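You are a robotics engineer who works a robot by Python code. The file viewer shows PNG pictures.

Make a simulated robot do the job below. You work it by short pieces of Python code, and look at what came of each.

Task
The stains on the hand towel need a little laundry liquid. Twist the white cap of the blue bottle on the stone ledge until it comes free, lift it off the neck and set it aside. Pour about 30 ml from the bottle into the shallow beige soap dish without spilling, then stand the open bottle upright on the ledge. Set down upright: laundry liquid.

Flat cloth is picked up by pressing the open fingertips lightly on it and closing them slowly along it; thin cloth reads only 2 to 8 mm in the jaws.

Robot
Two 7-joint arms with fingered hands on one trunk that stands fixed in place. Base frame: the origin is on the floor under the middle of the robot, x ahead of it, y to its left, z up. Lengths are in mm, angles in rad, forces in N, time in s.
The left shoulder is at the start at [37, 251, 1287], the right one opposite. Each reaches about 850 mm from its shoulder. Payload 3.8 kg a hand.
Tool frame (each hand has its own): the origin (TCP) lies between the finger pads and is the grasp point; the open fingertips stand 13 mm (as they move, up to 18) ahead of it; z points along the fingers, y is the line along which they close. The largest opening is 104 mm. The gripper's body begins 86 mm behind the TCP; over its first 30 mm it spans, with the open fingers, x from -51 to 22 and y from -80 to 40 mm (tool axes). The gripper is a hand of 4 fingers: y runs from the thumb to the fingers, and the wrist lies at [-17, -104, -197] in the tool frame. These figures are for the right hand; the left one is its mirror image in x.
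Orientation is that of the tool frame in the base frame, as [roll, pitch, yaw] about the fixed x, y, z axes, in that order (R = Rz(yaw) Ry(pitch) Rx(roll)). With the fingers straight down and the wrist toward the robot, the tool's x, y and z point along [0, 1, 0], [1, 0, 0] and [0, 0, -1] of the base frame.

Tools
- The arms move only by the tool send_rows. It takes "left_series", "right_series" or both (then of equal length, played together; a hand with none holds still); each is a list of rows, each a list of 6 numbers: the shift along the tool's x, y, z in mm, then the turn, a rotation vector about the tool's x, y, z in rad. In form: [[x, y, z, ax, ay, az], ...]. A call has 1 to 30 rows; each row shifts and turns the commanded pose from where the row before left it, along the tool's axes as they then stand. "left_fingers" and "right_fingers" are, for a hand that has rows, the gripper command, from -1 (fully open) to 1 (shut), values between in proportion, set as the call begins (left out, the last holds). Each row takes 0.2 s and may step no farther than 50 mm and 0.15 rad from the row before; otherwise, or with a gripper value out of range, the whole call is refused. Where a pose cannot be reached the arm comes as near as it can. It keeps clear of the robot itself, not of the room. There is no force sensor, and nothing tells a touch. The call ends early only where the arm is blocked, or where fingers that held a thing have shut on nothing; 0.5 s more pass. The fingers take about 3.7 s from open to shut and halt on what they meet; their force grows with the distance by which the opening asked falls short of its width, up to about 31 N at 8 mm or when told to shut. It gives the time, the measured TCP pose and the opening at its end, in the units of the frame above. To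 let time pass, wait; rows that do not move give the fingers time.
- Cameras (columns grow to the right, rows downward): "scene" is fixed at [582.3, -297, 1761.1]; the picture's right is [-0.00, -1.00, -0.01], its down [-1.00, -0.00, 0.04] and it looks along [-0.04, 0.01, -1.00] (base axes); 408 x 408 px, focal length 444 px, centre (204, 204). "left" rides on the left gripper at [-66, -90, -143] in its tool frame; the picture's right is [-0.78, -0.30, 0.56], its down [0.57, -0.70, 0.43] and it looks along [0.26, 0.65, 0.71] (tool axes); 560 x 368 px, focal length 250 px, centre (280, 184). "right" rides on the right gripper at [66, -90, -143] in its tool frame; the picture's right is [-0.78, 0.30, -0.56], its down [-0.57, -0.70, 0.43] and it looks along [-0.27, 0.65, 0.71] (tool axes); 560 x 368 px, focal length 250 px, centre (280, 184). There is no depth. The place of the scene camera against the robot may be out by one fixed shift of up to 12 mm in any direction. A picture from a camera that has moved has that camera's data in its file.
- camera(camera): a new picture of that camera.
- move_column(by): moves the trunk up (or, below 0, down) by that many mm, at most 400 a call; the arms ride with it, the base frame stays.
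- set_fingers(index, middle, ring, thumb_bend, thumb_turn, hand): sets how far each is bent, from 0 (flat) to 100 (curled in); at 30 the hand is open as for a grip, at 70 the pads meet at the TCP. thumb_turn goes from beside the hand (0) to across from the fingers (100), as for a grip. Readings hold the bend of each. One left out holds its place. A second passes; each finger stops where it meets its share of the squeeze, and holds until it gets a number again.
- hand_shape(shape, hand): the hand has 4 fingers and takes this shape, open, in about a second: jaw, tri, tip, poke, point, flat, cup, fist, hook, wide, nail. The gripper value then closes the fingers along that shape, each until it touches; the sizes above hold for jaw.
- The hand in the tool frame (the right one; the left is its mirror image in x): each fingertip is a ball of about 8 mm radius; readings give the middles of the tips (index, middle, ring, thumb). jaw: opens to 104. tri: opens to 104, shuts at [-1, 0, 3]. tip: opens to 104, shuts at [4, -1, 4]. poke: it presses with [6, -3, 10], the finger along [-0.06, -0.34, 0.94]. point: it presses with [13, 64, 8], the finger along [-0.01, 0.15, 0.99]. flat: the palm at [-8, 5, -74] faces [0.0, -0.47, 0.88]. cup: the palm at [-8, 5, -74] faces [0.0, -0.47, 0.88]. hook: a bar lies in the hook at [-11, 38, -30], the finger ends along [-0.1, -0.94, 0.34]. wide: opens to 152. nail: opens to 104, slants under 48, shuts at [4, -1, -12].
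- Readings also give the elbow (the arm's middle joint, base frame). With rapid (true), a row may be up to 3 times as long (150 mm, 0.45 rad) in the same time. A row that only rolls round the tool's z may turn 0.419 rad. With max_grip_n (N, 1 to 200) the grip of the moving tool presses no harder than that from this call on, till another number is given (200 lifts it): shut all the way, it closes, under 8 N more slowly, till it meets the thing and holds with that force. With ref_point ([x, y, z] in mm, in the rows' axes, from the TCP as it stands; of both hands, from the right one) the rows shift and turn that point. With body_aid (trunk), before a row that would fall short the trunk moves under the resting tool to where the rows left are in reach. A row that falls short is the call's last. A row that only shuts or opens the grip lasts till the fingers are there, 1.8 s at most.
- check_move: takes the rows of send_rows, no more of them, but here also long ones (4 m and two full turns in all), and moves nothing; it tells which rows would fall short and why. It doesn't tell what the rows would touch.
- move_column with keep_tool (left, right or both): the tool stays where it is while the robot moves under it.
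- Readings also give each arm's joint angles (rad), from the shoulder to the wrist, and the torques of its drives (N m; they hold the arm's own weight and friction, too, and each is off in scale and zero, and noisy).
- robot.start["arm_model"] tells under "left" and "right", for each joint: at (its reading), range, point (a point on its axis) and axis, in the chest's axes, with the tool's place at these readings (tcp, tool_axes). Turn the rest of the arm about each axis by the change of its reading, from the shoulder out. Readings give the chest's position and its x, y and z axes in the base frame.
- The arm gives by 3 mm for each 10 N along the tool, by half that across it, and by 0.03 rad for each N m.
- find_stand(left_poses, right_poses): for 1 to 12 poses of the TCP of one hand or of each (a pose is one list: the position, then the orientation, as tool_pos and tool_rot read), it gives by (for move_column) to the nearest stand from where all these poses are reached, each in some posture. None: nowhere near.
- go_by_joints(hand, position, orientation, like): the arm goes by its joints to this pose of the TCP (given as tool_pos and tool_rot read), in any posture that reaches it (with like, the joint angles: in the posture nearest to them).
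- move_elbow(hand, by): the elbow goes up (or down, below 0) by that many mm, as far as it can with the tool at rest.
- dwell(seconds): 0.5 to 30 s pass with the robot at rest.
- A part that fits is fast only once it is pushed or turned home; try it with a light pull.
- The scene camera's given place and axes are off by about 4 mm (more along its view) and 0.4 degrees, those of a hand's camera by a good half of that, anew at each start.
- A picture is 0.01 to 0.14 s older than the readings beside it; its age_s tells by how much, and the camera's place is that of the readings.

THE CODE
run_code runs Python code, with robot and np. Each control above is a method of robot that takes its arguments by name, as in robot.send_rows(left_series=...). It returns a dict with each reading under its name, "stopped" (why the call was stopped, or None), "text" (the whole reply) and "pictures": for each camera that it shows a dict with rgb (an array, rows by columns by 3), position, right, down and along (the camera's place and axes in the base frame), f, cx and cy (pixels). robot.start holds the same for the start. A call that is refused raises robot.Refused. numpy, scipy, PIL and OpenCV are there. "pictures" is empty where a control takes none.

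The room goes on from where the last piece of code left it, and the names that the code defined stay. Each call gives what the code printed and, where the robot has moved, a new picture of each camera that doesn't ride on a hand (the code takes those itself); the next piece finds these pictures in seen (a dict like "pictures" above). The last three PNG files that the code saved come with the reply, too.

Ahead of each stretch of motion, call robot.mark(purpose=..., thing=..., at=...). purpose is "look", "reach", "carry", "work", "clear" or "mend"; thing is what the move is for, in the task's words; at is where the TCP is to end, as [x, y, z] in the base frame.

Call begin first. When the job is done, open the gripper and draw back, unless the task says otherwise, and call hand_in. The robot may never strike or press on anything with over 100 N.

Request:
begin()

```text
The code runs in /workdir/runs/start0.
t: 0.0
left_tool_pos: [366.0, -1.2, 978.2]
left_tool_rot: [-3.138, -0.002, 1.57]
left_grip_width: 103.6
left_shape: jaw
left_bend: [30.0, 30.0, 30.0, 30.0, 98.0]
left_fingertips: [[-12.0, 59.4, 3.2], [11.0, 60.3, 3.8], [34.9, 59.9, -0.7], [0.5, -59.5, 1.1]]
left_joint angles: [0.319, -0.047, -0.887, 2.173, -0.339, -1.946, 0.717]
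left_joint torques: [5.43, -4.41, 1.41, 4.09, -0.44, 0.58, -0.02]
left_elbow: [143.4, 213.7, 982.2]
right_tool_pos: [305.7, -369.7, 956.5]
right_tool_rot: [-3.14, -0.001, 1.572]
right_grip_width: 103.7
right_shape: jaw
right_bend: [30.0, 30.0, 30.0, 30.0, 98.0]
right_fingertips: [[11.6, 58.8, 3.1], [-10.8, 59.8, 4.0], [-34.7, 58.9, -0.1], [-0.2, -59.6, 0.8]]
right_joint angles: [-0.644, 0.84, 0.403, 2.506, 0.621, -1.199, 0.496]
right_joint torques: [1.12, 6.3, 4.67, 3.94, -0.26, 0.71, 0.0]
right_elbow: [-73.5, -498.2, 1108.8]
trunk travel left (down, up): [-438.0, 318.0]
chest position: [19.2, -0.5, 1287.8]
chest axes: [[0.9989, -0.0001, -0.0461], [0.0002, 1.0, 0.0013], [0.0461, -0.0013, 0.9989]]
at 0 s; pictures: scene
```

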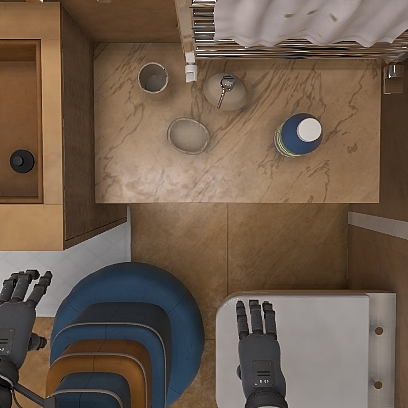

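```python
from PIL import Image
import json
print(robot.start.keys())
print(robot.start['arm_model'])
print([m for m in dir(robot) if not m.startswith('_')])
def save(p,name,s=2,crop=None):
    im=Image.fromarray(p['rgb'])
    if crop: im=im.crop(crop)
    im=im.resize((int(im.width*s),int(im.height*s)),Image.LANCZOS); im.save(name)
P={}
for c in ['scene','left','right']:
    r=robot.camera(camera=c); p=r['pictures'][c]; P[c]=p
    print(c,{k:v for k,v in p.items() if k!='rgb'})
    save(p,c+'.png',3 if c=='scene' else 2)
```

```text
dict_keys(['stopped', 'text', 't', 'left_tool_pos', 'left_tool_rot', 'left_grip_width', 'left_shape', 'left_bend', 'left_fingertips', 'left_joint angles', 'left_joint torques', 'left_elbow', 'right_tool_pos', 'right_tool_rot', 'right_grip_width', 'right_shape', 'right_bend', 'right_fingertips', 'right_joint angles', 'right_joint torques', 'right_elbow', 'trunk travel left (down, up)', 'chest position', 'chest axes', 'pictures', 'arm_model'])
{'left': {'at': [0.31887, -0.0466, -0.88715, 2.17311, -0.33877, -1.94569, 0.71716], 'range': [[-1.15192, 2.96706], [-0.40143, 2.56563], [-2.56563, 2.56563], [0.03491, 2.51327], [-2.86234, 2.86234], [-2.00713, 2.00713], [-3.00197, 3.00197]], 'point': [[18.1, 183.3, 0.5], [18.1, 252.4, 0.4], [48.5, 247.7, -91.3], [136.9, 214.0, -298.3], [183.6, 141.7, -247.9], [245.6, 18.1, -100.2], [280.7, 18.1, -142.5]], 'axis': [[-0.0001, -1.0, 0.0013], [0.9491, 0.0004, 0.3149], [-0.3145, 0.0478, 0.948], [-0.7451, -0.6312, -0.2154], [-0.3064, 0.6108, -0.7301], [-0.5059, -0.7542, -0.4187], [-0.6382, 0.0006, 0.7699]], 'slides': [False, False, False, False, False, False, False], 'tcp': [359.0, 1.2, -291.7], 'tool_axes': [[-0.0002, 1.0, -0.001], [0.9989, 0.0003, 0.0464], [0.0464, -0.001, -0.9989]]}, 'right': {'at': [-0.6435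, 0.8395, 0.40369, 2.50664, 0.62134, -1.19887, 0.4948], 'range': [[-1.15192, 2.96706], [-0.40143, 2.56563], [-2.56563, 2.56563], [0.03491, 2.51327], [-2.86234, 2.86234], [-2.00713, 2.00713], [-3.00197, 3.00197]], 'point': [[18.1, -179.9, 1.0], [18.0, -248.9, 1.1], [-20.6, -321.0, -50.5], [-83.9, -496.9, -180.4], [12.9, -474.0, -174.2], [187.5, -384.1, -125.2], [222.6, -384.2, -167.5]], 'axis': [[-0.0001, -1.0, 0.0013], [-0.8009, 0.0008, 0.5988], [-0.4, -0.745, -0.5339], [0.0952, -0.6131, 0.7842], [0.8627, 0.4439, 0.2423], [0.3666, -0.8789, 0.3052], [0.6382, -0.0012, -0.7699]], 'slides': [False, False, False, False, False, False, False], 'tcp': [300.9, -367.7, -316.7], 'tool_axes': [[-0.0011, 1.0, -0.0024], [0.9989, 0.0012, 0.0463], [0.0463, -0.0023, -0.9989]]}}
['Refused', 'start']
scene {'position': array([ 582.3, -297. , 1761.1]), 'right': array([-2.0e-04, -1.0e+00, -7.6e-03]), 'down': array([-9.991e-01, -1.000e-04,  4.360e-02]), 'along': array([-0.0436,  0.0076, -0.999 ]), 'f': 443.6, 'cx': 204.0, 'cy': 204.0, 'age_s': 0.046}
left {'position': array([ 275.8,  -68. , 1121.8]), 'right': array([-0.2966, -0.7753, -0.5575]), 'down': array([-0.7023,  0.5727, -0.4228]), 'along': array([ 0.6471,  0.2661, -0.7144]), 'f': 249.5, 'cx': 280.0, 'cy': 184.0, 'age_s': 0.051}
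right {'position': array([ 215. , -302.3, 1097.4]), 'right': array([ 0.2974, -0.7757,  0.5567]), 'down': array([-0.7019, -0.5729, -0.4233]), 'along': array([ 0.6473, -0.2648, -0.7148]), 'f': 249.5, 'cx': 280.0, 'cy': 184.0, 'age_s': 0.044}
at 0 s; pictures: scene.png, left.png, right.png
```

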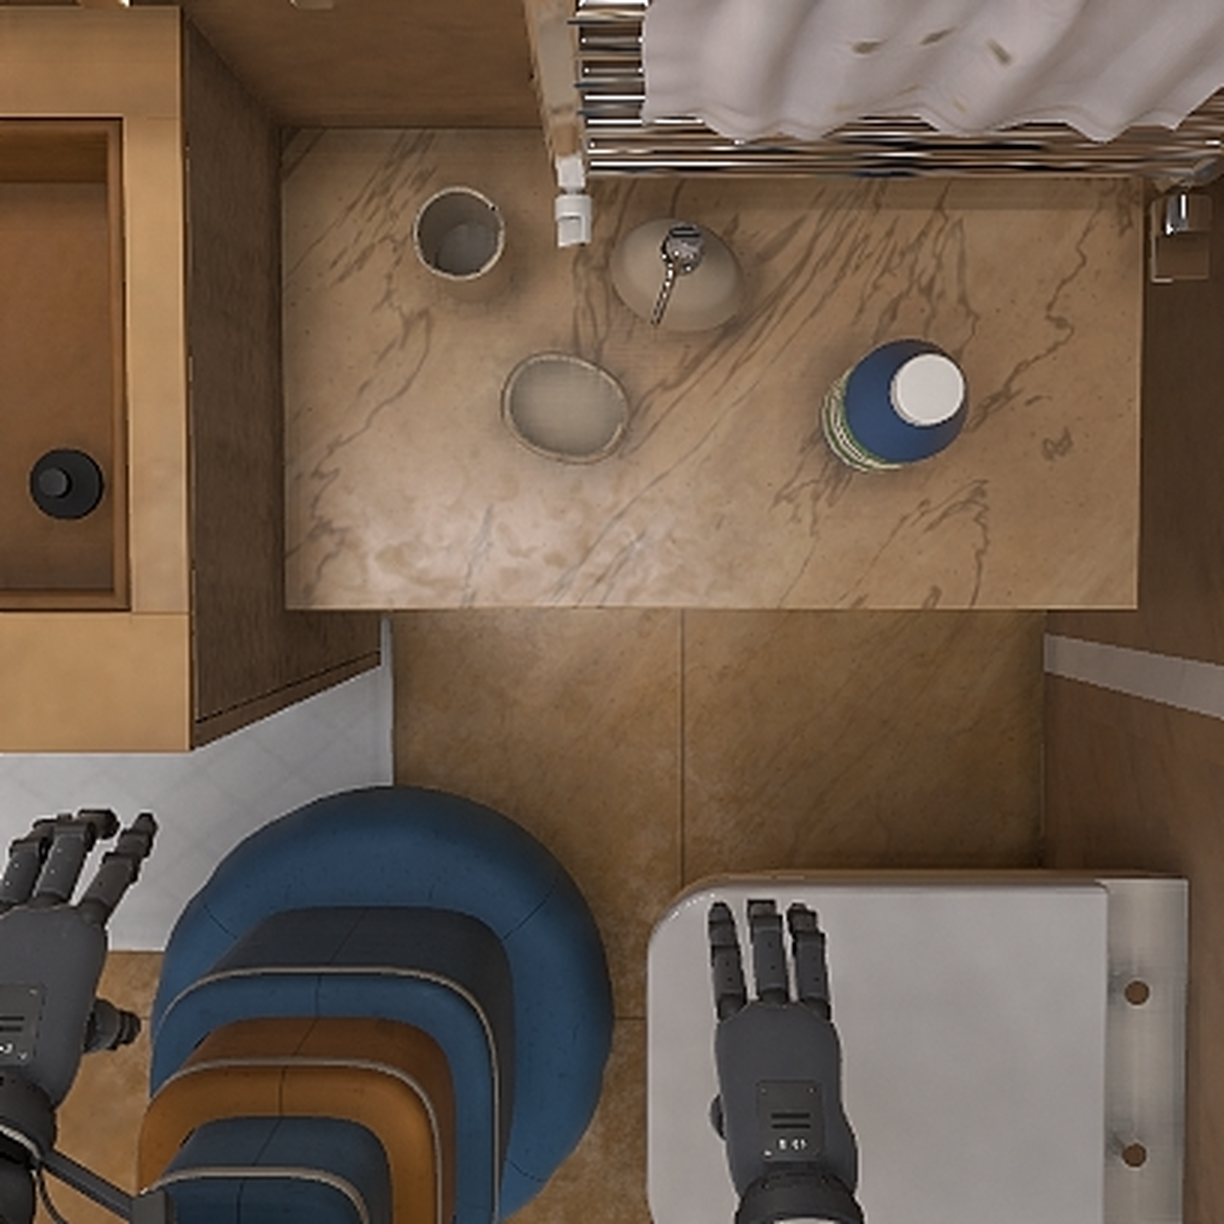

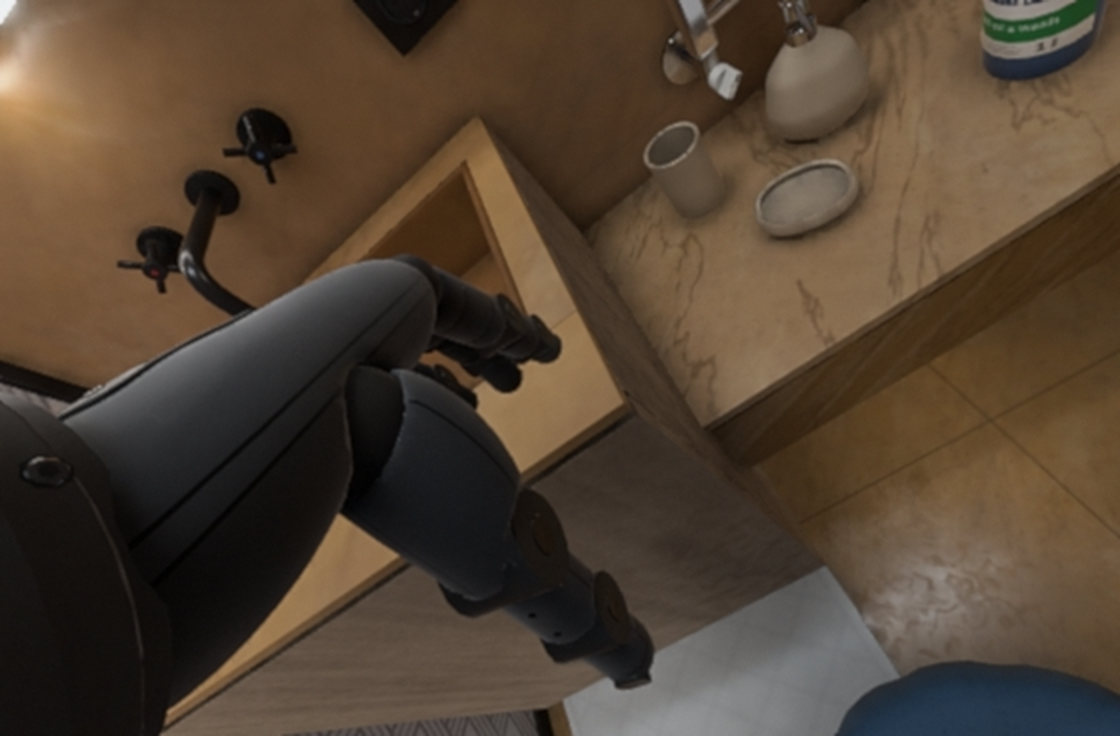

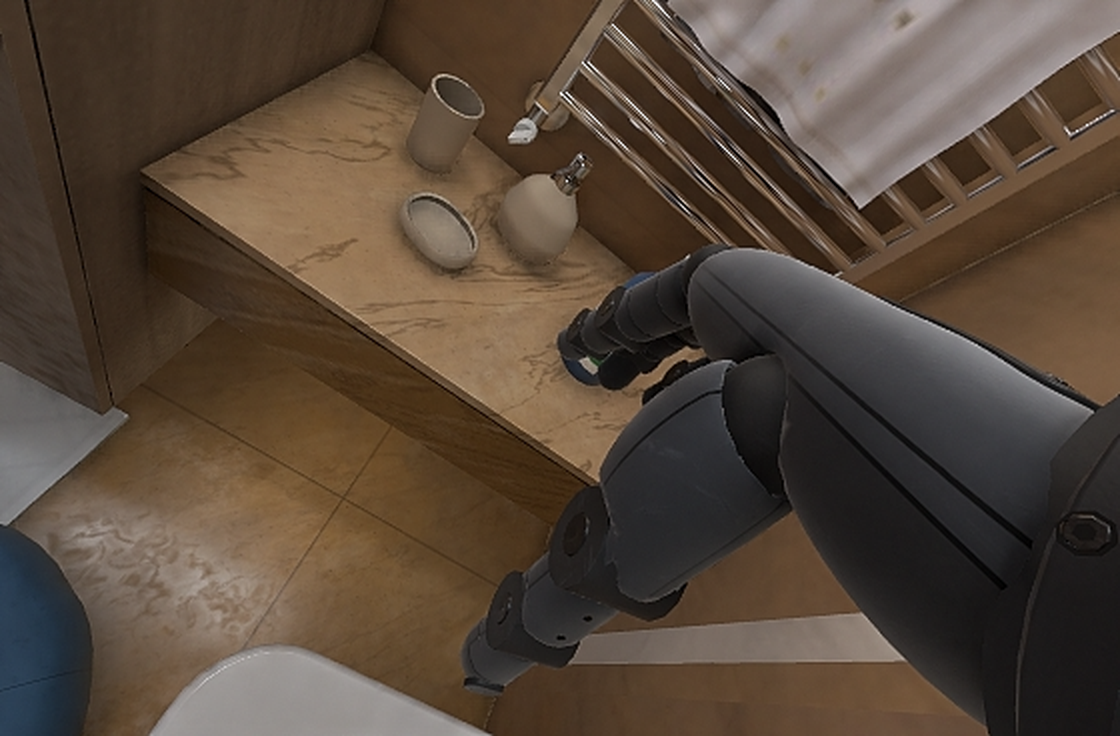

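```python
def ray(p,u,v):
    d=p['along']+p['right']*(u-p['cx'])/p['f']+p['down']*(v-p['cy'])/p['f']
    return np.array(p['position'],float),d/np.linalg.norm(d)
def tri(obs):
    A=np.zeros((3,3));b=np.zeros(3);rs=[]
    for p,u,v in obs:
        o,d=ray(p,u,v);M=np.eye(3)-np.outer(d,d);A+=M;b+=M@o;rs.append((o,M))
    x=np.linalg.solve(A,b)
    return x.round(1),[round(float(np.linalg.norm(M@(x-o))),1) for o,M in rs]
def onz(p,u,v,z):
    o,d=ray(p,u,v);return (o+d*(z-o[2])/d[2]).round(1)
def proj(p,X):
    d=np.array(X,float)-p['position'];z=d@p['along']
    return np.stack([p['cx']+p['f']*(d@p['right'])/z,p['cy']+p['f']*(d@p['down'])/z],-1)
S,L,R_=P['scene'],P['left'],P['right']
def t3(s=None,l=None,r=None):
    o=[]
    if s:o.append((S,s[0]/3,s[1]/3))
    if l:o.append((L,l[0]/2,l[1]/2))
    if r:o.append((R_,r[0]/2,r[1]/2))
    return tri(o)
print('ledge FL',t3((285,609),(708,427),(141,172)))
print('ledge BL',t3((281,127),(587,232),(372,52)))
print('dish',t3((565,407),(807,196),(441,229)))
print('cup rim',t3((459,233),(671,145),(459,96)))
print('pump top',t3((684,240),None,(582,160)))
print('valve',t3((573,225),(727,82),(520,133)))
print('sink corner',t3((191,750),(627,404)))
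print('sink back',t3((183,8),(477,118)))
save(S,'a.png',10,(260,100,340,170))
save(L,'b.png',6,(360,0,560,130))
save(R_,'c.png',6,(190,70,390,210))
```

```text
ledge FL (array([535.3,  -9.5, 614.5]), [3.6, 1.9, 1.9])
ledge BL (array([946.9,  -9.6, 608.1]), [4.2, 2.9, 1.6])
dish (array([ 706. , -250.3,  632.9]), [1.4, 0.4, 1.3])
cup rim (array([ 831.9, -170.5,  717.7]), [0.8, 1.6, 1.7])
pump top (array([ 811.9, -341.1,  775.6]), [1.1, 1.1])
valve (array([ 833.7, -258.4,  734.4]), [1.3, 1.6, 0.3])
sink corner (array([449.5,  -4.6, 865.9]), [0.1, 0.1])
sink back (array([946.7,  -1.2, 858.7]), [2.6, 2.6])
at 0 s; pictures: a.png, b.png, c.png
```

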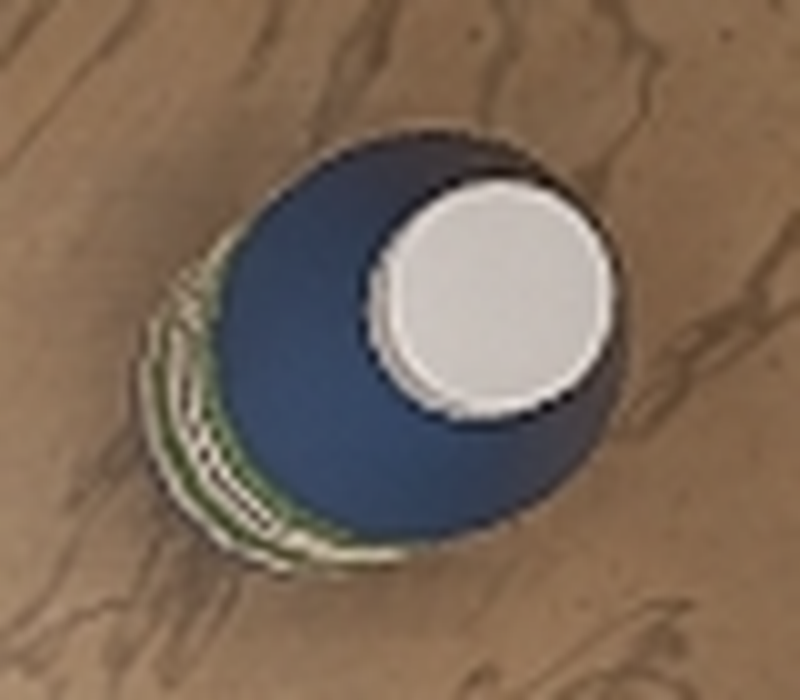

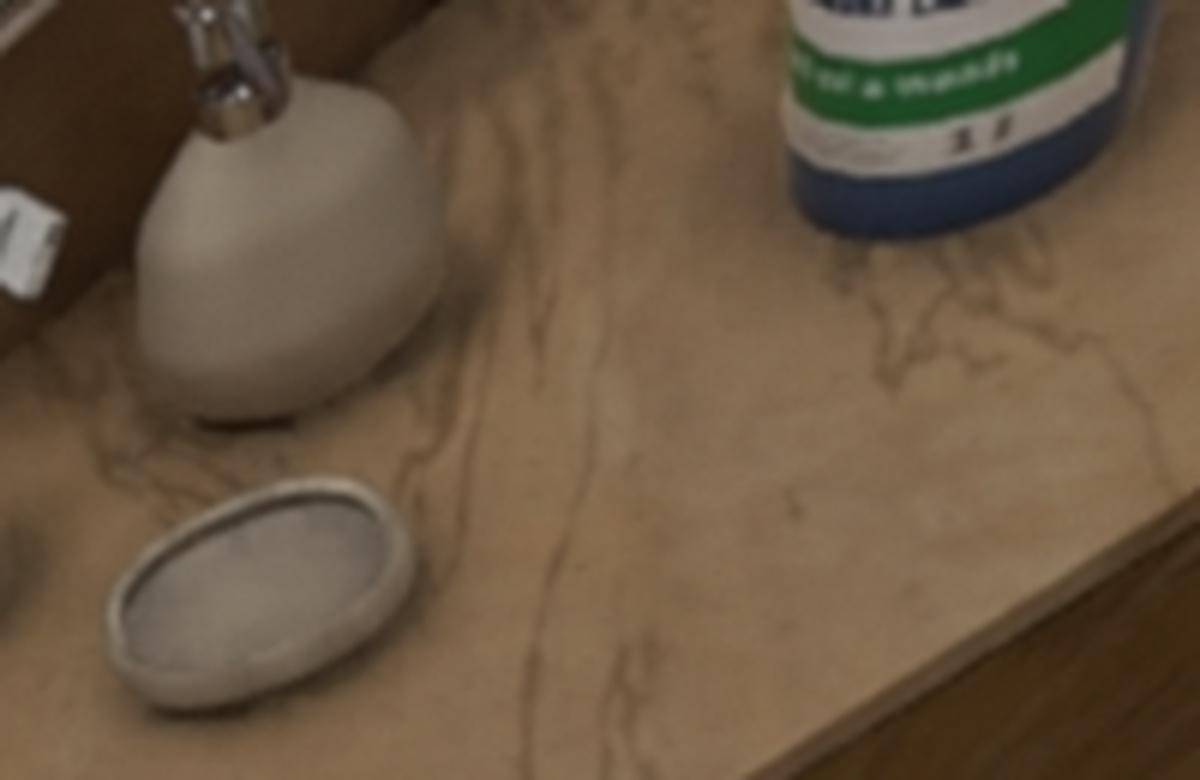

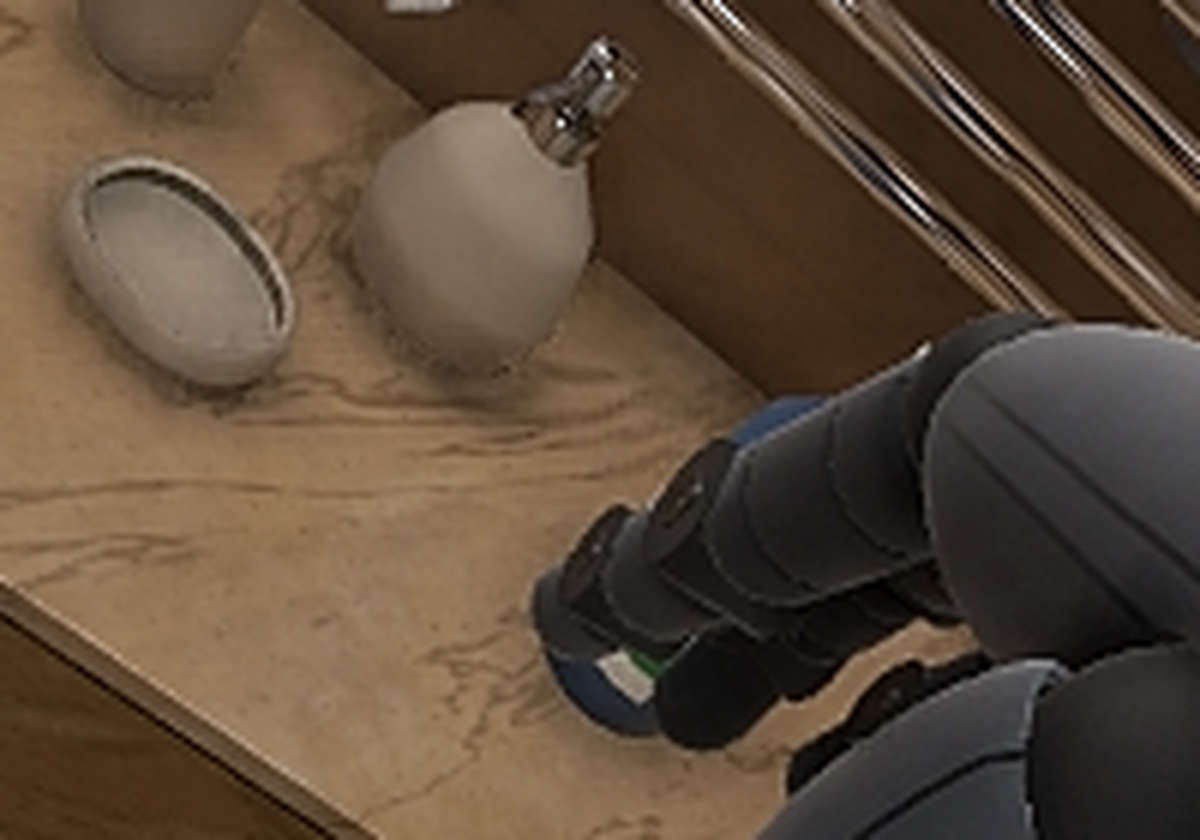

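```python
from scipy.spatial.transform import Rotation as Rot
from scipy.optimize import least_squares
AM=robot.start['arm_model']
def fk(hand,q,full=False):
    m=AM[hand];R=np.eye(3);t=np.zeros(3);pts=[];axs=[]
    for i in range(7):
        a=np.array(m['axis'][i]);a/=np.linalg.norm(a);p=np.array(m['point'][i])
        pts.append(R@p+t);axs.append(R@a)
        Ri=Rot.from_rotvec(a*(q[i]-m['at'][i])).as_matrix()
        t=R@(p-Ri@p)+t;R=R@Ri
    pos=R@np.array(m['tcp'])+t;Rt=R@np.array(m['tool_axes']).T
    return (pos,Rt,np.array(pts),np.array(axs)) if full else (pos,Rt)
def rpy(R): return Rot.from_matrix(R).as_euler('xyz')
def Rm(e): return Rot.from_euler('xyz',e).as_matrix()
def Rz(d): return Rot.from_euler('z',d,degrees=True).as_matrix()
def Rax(a,d): 
    a=np.array(a,float);return Rot.from_rotvec(a/np.linalg.norm(a)*np.radians(d)).as_matrix()
Rdown=np.array([[0,1,0],[1,0,0],[0,0,-1.]]).T
RsideR=np.array([[0,0,1],[0,-1,0],[1,0,0.]]).T
RsideL=np.array([[0,0,-1],[0,1,0],[1,0,0.]]).T
def pose(p,R): return [float(v) for v in list(p)+list(rpy(R))]
def fs(l=None,r=None):
    k={}
    if l:k['left_poses']=l
    if r:k['right_poses']=r
    return robot.find_stand(**k)['text']
for yaw in (0,20,40,60):
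    print('R side',yaw,fs(r=[pose([699,-515,690],Rz(yaw)@RsideR)]))
for yaw in (-90,-50,0):
    print('L top at home',yaw,fs(l=[pose([699,-515,810],Rz(yaw)@Rdown)]))
print('L side at home',fs(l=[pose([699,-515,700],Rz(-80)@RsideL)]))
for yaw in (-150,-120,-90,-50,0,30,60):
    print('L top',yaw,fs(l=[pose([595,-250,810],Rz(yaw)@Rdown)]))
print(onz(S,1137/3,608/3,610),onz(S,1144/3,180/3,610))
print('toilet',t3((680,900),None,(285,646)))
print('radiator BL',t3((588,172),None,(562,95)))
```

```text
code3:29: UserWarning: Gimbal lock detected. Setting third angle to zero since it is not possible to uniquely determine all angles.
  print('R side',yaw,fs(r=[pose([699,-515,690],Rz(yaw)@RsideR)]))
R side 0 by: -400.0
R side 20 by: -400.0
R side 40 by: -400.0
R side 60 by: -400.0
L top at home -90 by: None
L top at home -50 by: None
L top at home 0 by: None
code3:32: UserWarning: Gimbal lock detected. Setting third angle to zero since it is not possible to uniquely determine all angles.
  print('L side at home',fs(l=[pose([699,-515,700],Rz(-80)@RsideL)]))
L side at home by: None
L top -150 by: None
L top -120 by: None
L top -90 by: None
L top -50 by: -400.0
L top 0 by: None
L top 30 by: None
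L top 60 by: None
[ 535.6 -741.4  610. ] [ 900.2 -741.2  610. ]
toilet (array([ 258.5, -361.3,  538.1]), [10.8, 10.8])
radiator BL (array([ 854.4, -273.4,  799.5]), [0.7, 0.7])
at 0 s; pictures: scene
```

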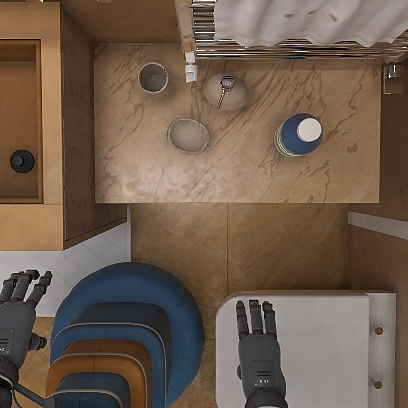

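```python
import time,warnings
warnings.filterwarnings('ignore')
t0=time.time()
def byof(hand,p,R):
    r=robot.find_stand(**{hand+'_poses':[pose(p,R)]});return r.get('by')
Rf=Rax([0,1,0],-53)@Rdown
for z in (900,700,500):
  out=[]
  for x in range(500,1101,50):
    out.append((x,byof('right',[x,-250,z],Rf)))
  print(z,out,time.time()-t0)
for h in ('left','right'):
    p,R,pts,axs=fk(h,np.zeros(7),True);print(p.round(),R.round(2),pts.round(),axs.round(2),sep='\n')
```

```text
900 [(500, 0.0), (550, 0.0), (600, 0.0), (650, -100.0), (700, -100.0), (750, -200.0), (800, -300.0), (850, -300.0), (900, -400.0), (950, -400.0), (1000, None), (1050, None), (1100, None)] 2.1038765907287598
700 [(500, -200.0), (550, -200.0), (600, -200.0), (650, -200.0), (700, -300.0), (750, -300.0), (800, -400.0), (850, -400.0), (900, -400.0), (950, -400.0), (1000, None), (1050, None), (1100, None)] 4.126873016357422
500 [(500, -300.0), (550, -300.0), (600, -400.0), (650, -400.0), (700, -400.0), (750, -400.0), (800, -400.0), (850, -400.0), (900, None), (950, None), (1000, None), (1050, None), (1100, None)] 6.144990682601929
[ -16.  235. -839.]
[[-0.   0.8 -0.6]
 [ 1.  -0.  -0. ]
 [-0.  -0.6 -0.8]]
[[  18.  183.    0.]
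 [  18.  252.    0.]
 [  18.  252.  -96.]
 [  48.  252. -322.]
 [  19.  252. -417.]
 [  19.  252. -620.]
 [  19.  252. -675.]]
[[-0. -1.  0.]
 [ 1. -0.  0.]
 [-0.  0.  1.]
 [-0. -1.  0.]
 [-0.  0.  1.]
 [-0. -1.  0.]
 [-0.  0.  1.]]
[ -16. -233. -839.]
[[ 0.   0.8 -0.6]
 [ 1.  -0.  -0. ]
 [-0.  -0.6 -0.8]]
[[  18. -180.    1.]
 [  18. -249.    1.]
 [  18. -249.  -96.]
 [  48. -249. -321.]
 [  19. -250. -417.]
 [  19. -250. -619.]
 [  19. -250. -674.]]
[[-0. -1.  0.]
 [-1.  0. -0.]
 [ 0. -0. -1.]
 [-0. -1.  0.]
 [ 0. -0. -1.]
 [-0. -1.  0.]
 [ 0. -0. -1.]]
at 0 s; pictures: scene
```

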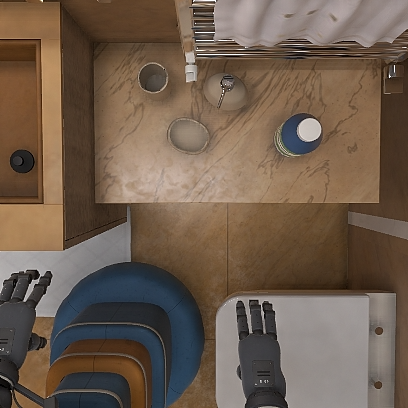

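```python
p0,R0,pts0,_=fk('right',np.zeros(7),True)
wR=R0.T@(pts0[5]-p0);print('wrist in tool',wR)
p0,R0,pts0,_=fk('left',np.zeros(7),True)
wL=R0.T@(pts0[5]-p0);print(wL)
for lev in (-400,-300):
  W=[]
  for (y,z) in ((-250,450),(-250,600),(-250,800),(-250,1000),(-600,800),(0,800)):
    lo,hi=300,900
    ok=lambda x:(lambda b:b is not None and b>=lev)(byof('right',np.array([x,y,z])-Rf@wR,Rf))
    if not ok(lo): continue
    for i in range(8):
        m=(lo+hi)/2
        if ok(m):lo=m
        else:hi=m
    W.append([lo,y,z])
  W=np.array(W)
  s=least_squares(lambda v:np.linalg.norm(W-v[:3],axis=1)-v[3],[100,-250,900,620]);print(lev,W.round(),s.x.round(),s.fun.round(1))
```

```text
wrist in tool [ -16.72586921 -104.41291723 -196.51378517]
[  16.72112167 -104.36185021 -196.58514364]
-400 [[ 584. -250.  450.]
 [ 696. -250.  600.]
 [ 762. -250.  800.]
 [ 755. -250. 1000.]
 [ 647. -600.  800.]
 [ 705.    0.  800.]] [ 170. -251.  881.  597.] [ 0.3 -0.5  0.4 -0.  -0.1 -0.1]
-300 [[ 457. -250.  600.]
 [ 598. -250.  800.]
 [ 633. -250. 1000.]
 [ 441. -600.  800.]
 [ 525.    0.  800.]] [ 131. -250.  982.  501.] [ 0.7 -0.7  0.7 -0.3 -0.4]
at 0 s; pictures: scene
```

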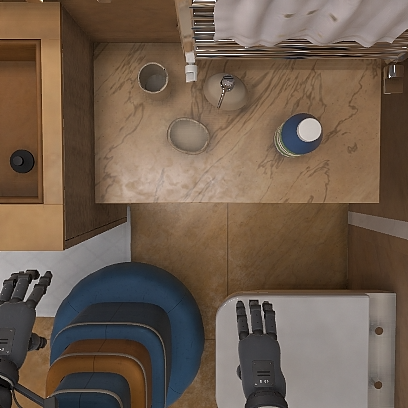

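```python
st=robot.start
pR=np.array(st['right_tool_pos']);RR=Rm(st['right_tool_rot'])
def intool(p,u,v,x,pt,Rt):
    o,d=ray(p,u,v);o=Rt.T@(o-pt);d=Rt.T@d;return (o+d*(x-o[0])/d[0]).round()
for n,u,v,x in [('idx tip',572,348,12),('idx dip',578,327,20),('idx pip',610,303,20),('idx knuckle',700,290,14),('thumb tip',484,668,0),('thumb ip',503,607,10),('thumb mcp',577,535,10),('thenar inner',605,460,-5),('thenar inner2',640,405,-5),('thenar3',700,367,-5)]:
    print(n,intool(R_,u/2,v/2,x,pR,RR))
# bottle base points
pts=[onz(L,360+u/6,v/6,611) for u,v in [(800,210),(830,233),(880,241),(950,233),(1020,210),(1080,175),(1115,142)]]
pts+=[onz(R_,190+u/6,70+v/6,611) for u,v in [(548,660),(570,700),(610,730),(650,738)]]
pts=np.array(pts);print(pts)
s=least_squares(lambda v:np.linalg.norm(pts[:,:2]-v[:2],axis=1)-v[2],[700,-515,45]);print(s.x,s.fun.round(1))
for z in (420,460,500,540):
    print(z,[onz(S,u/3,v/3,z)[:2] for u,v in [(648,1000),(670,908),(760,878),(1000,882)]],[onz(R_,u/2,v/2,z)[:2] for u,v in [(160,720),(230,658),(285,646),(400,690),(480,730)]])
```

```text
idx tip [12. 54.  4.]
idx dip [ 20.  47. -14.]
idx pip [ 20.  45. -34.]
idx knuckle [ 14.  24. -74.]
thumb tip [  0. -66.   4.]
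thumb ip [ 10. -55. -16.]
thumb mcp [ 10. -40. -41.]
thenar inner [ -5.  -1. -19.]
thenar inner2 [ -5.  17. -31.]
thenar3 [ -5.  19. -57.]
[[ 718.2 -470.1  611. ]
 [ 701.1 -466.3  611. ]
 [ 684.9 -469.7  611. ]
 [ 670.  -480.2  611. ]
 [ 660.9 -494.8  611. ]
 [ 658.5 -511.7  611. ]
 [ 661.3 -525.2  611. ]
 [ 670.4 -481.5  611. ]
 [ 658.5 -499.1  611. ]
 [ 658.3 -523.2  611. ]
 [ 669.4 -544.   611. ]]
[ 702.8724449  -511.97861485   45.30404074] [-0.7  0.4  0.6  0.4  0.  -0.9 -1.7 -0.8  0.9  0.7  1. ]
420 [array([ 127. , -323.5]), array([ 222.1, -345.8]), array([ 253.1, -437.2]), array([ 249.4, -680.8])] [array([ 175. , -324.2]), array([ 236.8, -345.5]), array([ 264.8, -386.6]), array([ 272.5, -526.3]), array([ 270.1, -641.3])]
460 [array([ 140.6, -322.7]), array([ 232.8, -344.3]), array([ 262.9, -433. ]), array([ 259.3, -669.3])] [array([ 177.3, -322.9]), array([ 235.5, -343. ]), array([ 261.8, -381.6]), array([ 269.1, -513.1]), array([ 266.9, -621.3])]
500 [array([ 154.2, -321.9]), array([ 243.5, -342.9]), array([ 272.7, -428.9]), array([ 269.2, -657.9])] [array([ 179.7, -321.6]), array([ 234.2, -340.4]), array([ 258.9, -376.6]), array([ 265.7, -499.9]), array([ 263.6, -601.3])]
540 [array([ 167.8, -321.1]), array([ 254.3, -341.4]), array([ 282.5, -424.7]), array([ 279.2, -646.4])] [array([ 182.1, -320.3]), array([ 232.9, -337.9]), array([ 255.9, -371.7]), array([ 262.3, -486.6]), array([ 260.4, -581.2])]
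at 0 s; pictures: none, as the robot has not moved
```

```python
CMD={h:[np.array(st[h+'_tool_pos'],float),Rm(st[h+'_tool_rot'])] for h in ('left','right')}
last=st
def ease(s): return s*s*(3-2*s)*0.6+0.4*s
def interp(a,b,n,e=ease):
    w=Rot.from_matrix(a[1].T@b[1]).as_rotvec()
    return [(a[0]+(np.array(b[0])-a[0])*e(i/n),a[1]@Rot.from_rotvec(w*e(i/n)).as_matrix()) for i in range(1,n+1)]
def torows(start,path):
    rows=[];p,R=start
    for q,Q in path:
        rows.append([float(v) for v in list(R.T@(q-p))+list(Rot.from_matrix(R.T@Q).as_rotvec())]);p,R=q,Q
    return rows
def show(r,hands=('left','right')):
    global last;last=r
    print('t',r['t'],'stopped',r['stopped'],'chest',r.get('chest position'))
    for h in hands:
        e=np.array(r[h+'_tool_pos'])-CMD[h][0];w=Rot.from_matrix(Rm(r[h+'_tool_rot'])@CMD[h][1].T).as_rotvec()
        print(h,r[h+'_tool_pos'],'err',e.round(1),w.round(3),'w',r[h+'_grip_width'],'bend',r[h+'_bend'],'\n   q',r[h+'_joint angles'],'elb',r[h+'_elbow'],'\n   tq',r[h+'_joint torques'])
def send(left=None,right=None,check=False,quiet=False,**k):
    a={}
    if left:a['left_series']=torows(CMD['left'],left)
    if right:a['right_series']=torows(CMD['right'],right)
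    if check:
        r=robot.check_move(**a);print(r['text']);return r
    r=robot.send_rows(**a,**k)
    if left:CMD['left']=[left[-1][0].copy(),left[-1][1].copy()]
    if right:CMD['right']=[right[-1][0].copy(),right[-1][1].copy()]
    global last;last=r
    if not quiet or r['stopped']:show(r)
    return r
def meas(h,r=None):
    r=r or last;return [np.array(r[h+'_tool_pos'],float),Rm(r[h+'_tool_rot'])]
def cam(c):
    return robot.camera(camera=c)['pictures'][c]
pl=interp(CMD['left'],(np.array([400,-110,900.]),Rz(-55)@Rdown),20)
pr=interp(CMD['right'],(np.array([490,-540,900.]),Rz(15)@RsideR),20)
print(np.abs(np.linalg.norm(np.array(torows(CMD['right'],pr))[:,3:],axis=1)).max())
send(pl,pr,check=True)
print(fs(l=[pose(*pl[-1])],r=[pose(*pr[-1]),pose([703,-512,700],pr[-1][1])]))
```

```text
0.1265365861958418
every row is in reach
left fingertips at the last pose, as now bent (base frame): [[423.0, -165.0, 898.0], [442.0, -152.0, 897.0], [462.0, -138.0, 901.0], [364.0, -60.0, 900.0]]
right fingertips at the last pose, as now bent (base frame): [[508.0, -596.0, 912.0], [509.0, -597.0, 889.0], [505.0, -597.0, 865.0], [475.0, -482.0, 900.0]]
by: -300.0
at 0 s; pictures: scene
```

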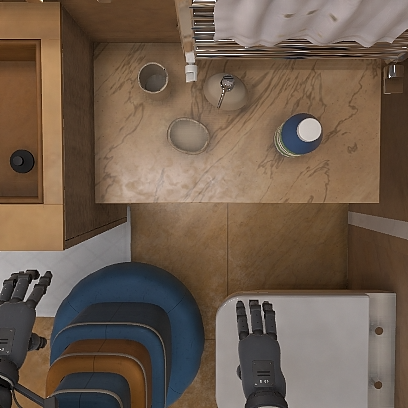

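```python
Rg=Rz(15)@RsideR
pr=interp(CMD['right'],(np.array([548,-556,890.]),Rg),20)
robot.mark(purpose='reach',thing='blue bottle of laundry liquid',at=[548,-556,890])
r=send(pl,pr)
r=robot.move_column(by=-260,keep_tool='both');show(r);print(r['chest axes'],r['trunk travel left (down, up)'])
L1=cam('left');R1=cam('right');save(L1,'l.png');save(R1,'r.png')
```

```text
t 5.1 stopped None chest [20.3, -0.9, 1287.0]
left [398.5, -109.4, 901.1] err [-1.5  0.6  1.1] [ 0.002 -0.001  0.001] w 103.6 bend [30.0, 30.0, 30.0, 30.0, 98.0] 
   q [0.543, 0.023, -0.972, 1.717, 0.37, -1.318, 0.126] elb [203.2, 235.9, 1009.6] 
   tq [7.54, -4.27, 4.24, 4.64, -0.12, 0.7, -0.01]
right [547.8, -554.0, 889.2] err [-0.2  2.  -0.8] [-0.001  0.001 -0.004] w 103.7 bend [30.0, 30.0, 30.0, 30.0, 98.0] 
   q [0.269, 0.12, 0.787, 1.061, 2.075, -0.464, -0.637] elb [128.8, -309.2, 982.9] 
   tq [8.71, 6.22, -0.56, 6.15, 0.34, -0.76, -0.09]
t 9.7 stopped None chest [95.5, -2.2, 1028.9]
left [398.5, -109.6, 901.2] err [-1.5  0.4  1.2] [ 0.002 -0.001  0.001] w 103.6 bend [30.0, 30.0, 30.0, 30.0, 98.0] 
   q [1.23, -0.182, -0.873, 2.094, 0.707, -2.019, 0.565] elb [384.0, 169.7, 869.1] 
   tq [8.27, -2.84, 5.8, 1.72, -0.42, 0.74, -0.06]
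right [547.9, -554.8, 890.7] err [-0.1  1.2  0.7] [-0.001 -0.001 -0.004] w 103.7 bend [30.0, 30.0, 30.0, 30.0, 98.0] 
   q [-0.419, 0.993, 0.529, 2.089, 2.697, 0.564, -0.063] elb [33.1, -527.8, 879.0] 
   tq [3.54, 8.61, 6.67, 2.75, -0.72, -0.18, -0.05]
[[0.9684, 0.0005, -0.2494], [0.0, 1.0, 0.0019], [0.2494, -0.0018, 0.9684]] [-178.0, 578.0]
at 10 s; pictures: scene, l.png, r.png
```

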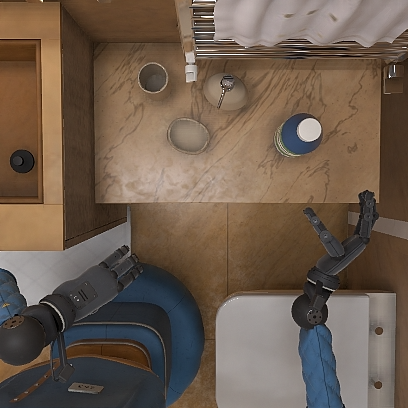

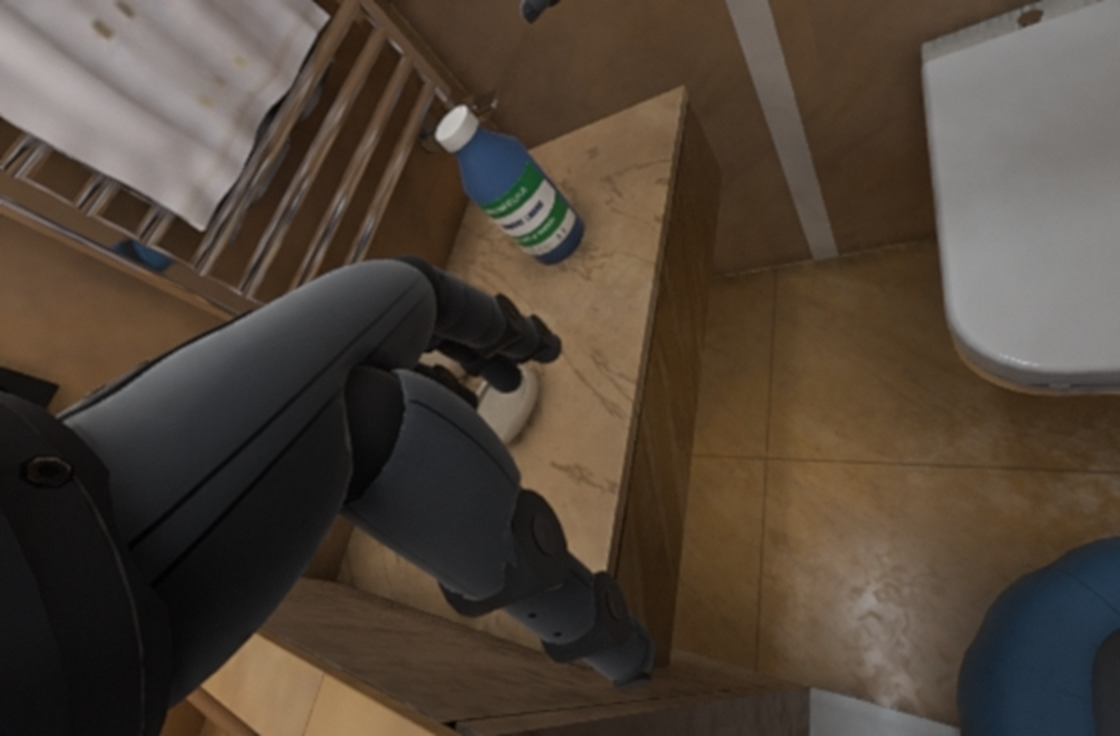

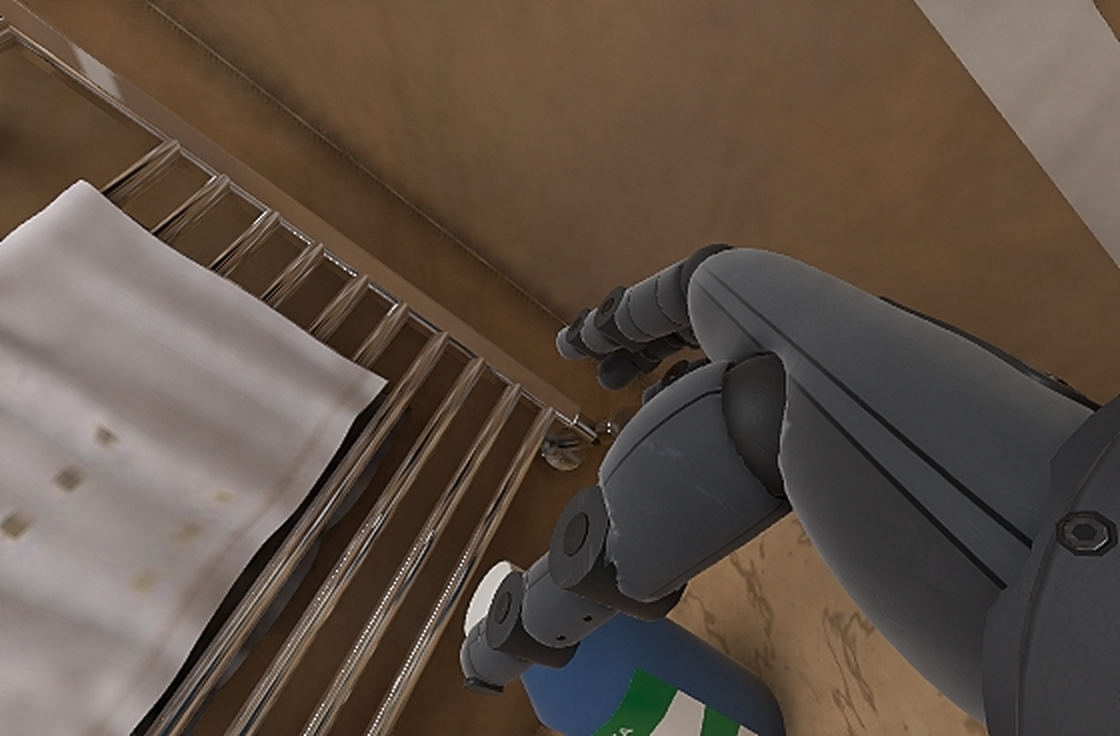

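```python
from PIL import ImageDraw
S1=seen['scene']
def overlay(p,name,s,crop,curves=(),pts=(),gain=1):
    im=Image.fromarray(np.clip(p['rgb']*float(gain),0,255).astype(np.uint8)).crop(crop);im=im.resize((im.width*s,im.height*s),Image.BICUBIC);d=ImageDraw.Draw(im)
    for c in curves:
        uv=(proj(p,c)-np.array(crop[:2]))*s
        for a in uv:d.ellipse([a[0]-1,a[1]-1,a[0]+1,a[1]+1],fill=(255,0,0))
    for c in pts:
        a=(proj(p,c)-np.array(crop[:2]))*s;d.ellipse([a[0]-3,a[1]-3,a[0]+3,a[1]+3],fill=(0,255,0))
    im.save(name)
def circ(c,r,R=np.eye(3),n=48):
    a=np.linspace(0,2*np.pi,n,endpoint=False);return np.array(c)+(R@np.stack([r*np.cos(a),r*np.sin(a),0*a])).T
print(tri([(S,310.1,129.6),(L1,452/2,123.5/2)]))
print('ledge FR',tri([(S,1137/3,608/3),(L1,685/2,86/2)]))
overlay(L1,'a.png',10,(205,40,305,140))
overlay(L1,'b.png',10,(205,40,305,140),[circ([703,-513,z],r) for z,r in [(611,46),(740,47),(816,25)]])
save(S1,'c.png',8,(280,180,400,330))
```

```text
(array([ 699.1, -507.8,  831.6]), [3.7, 3.7])
ledge FR (array([ 539.4, -738.1,  612.5]), [4.3, 4.3])
at 10 s; pictures: a.png, b.png, c.png
```

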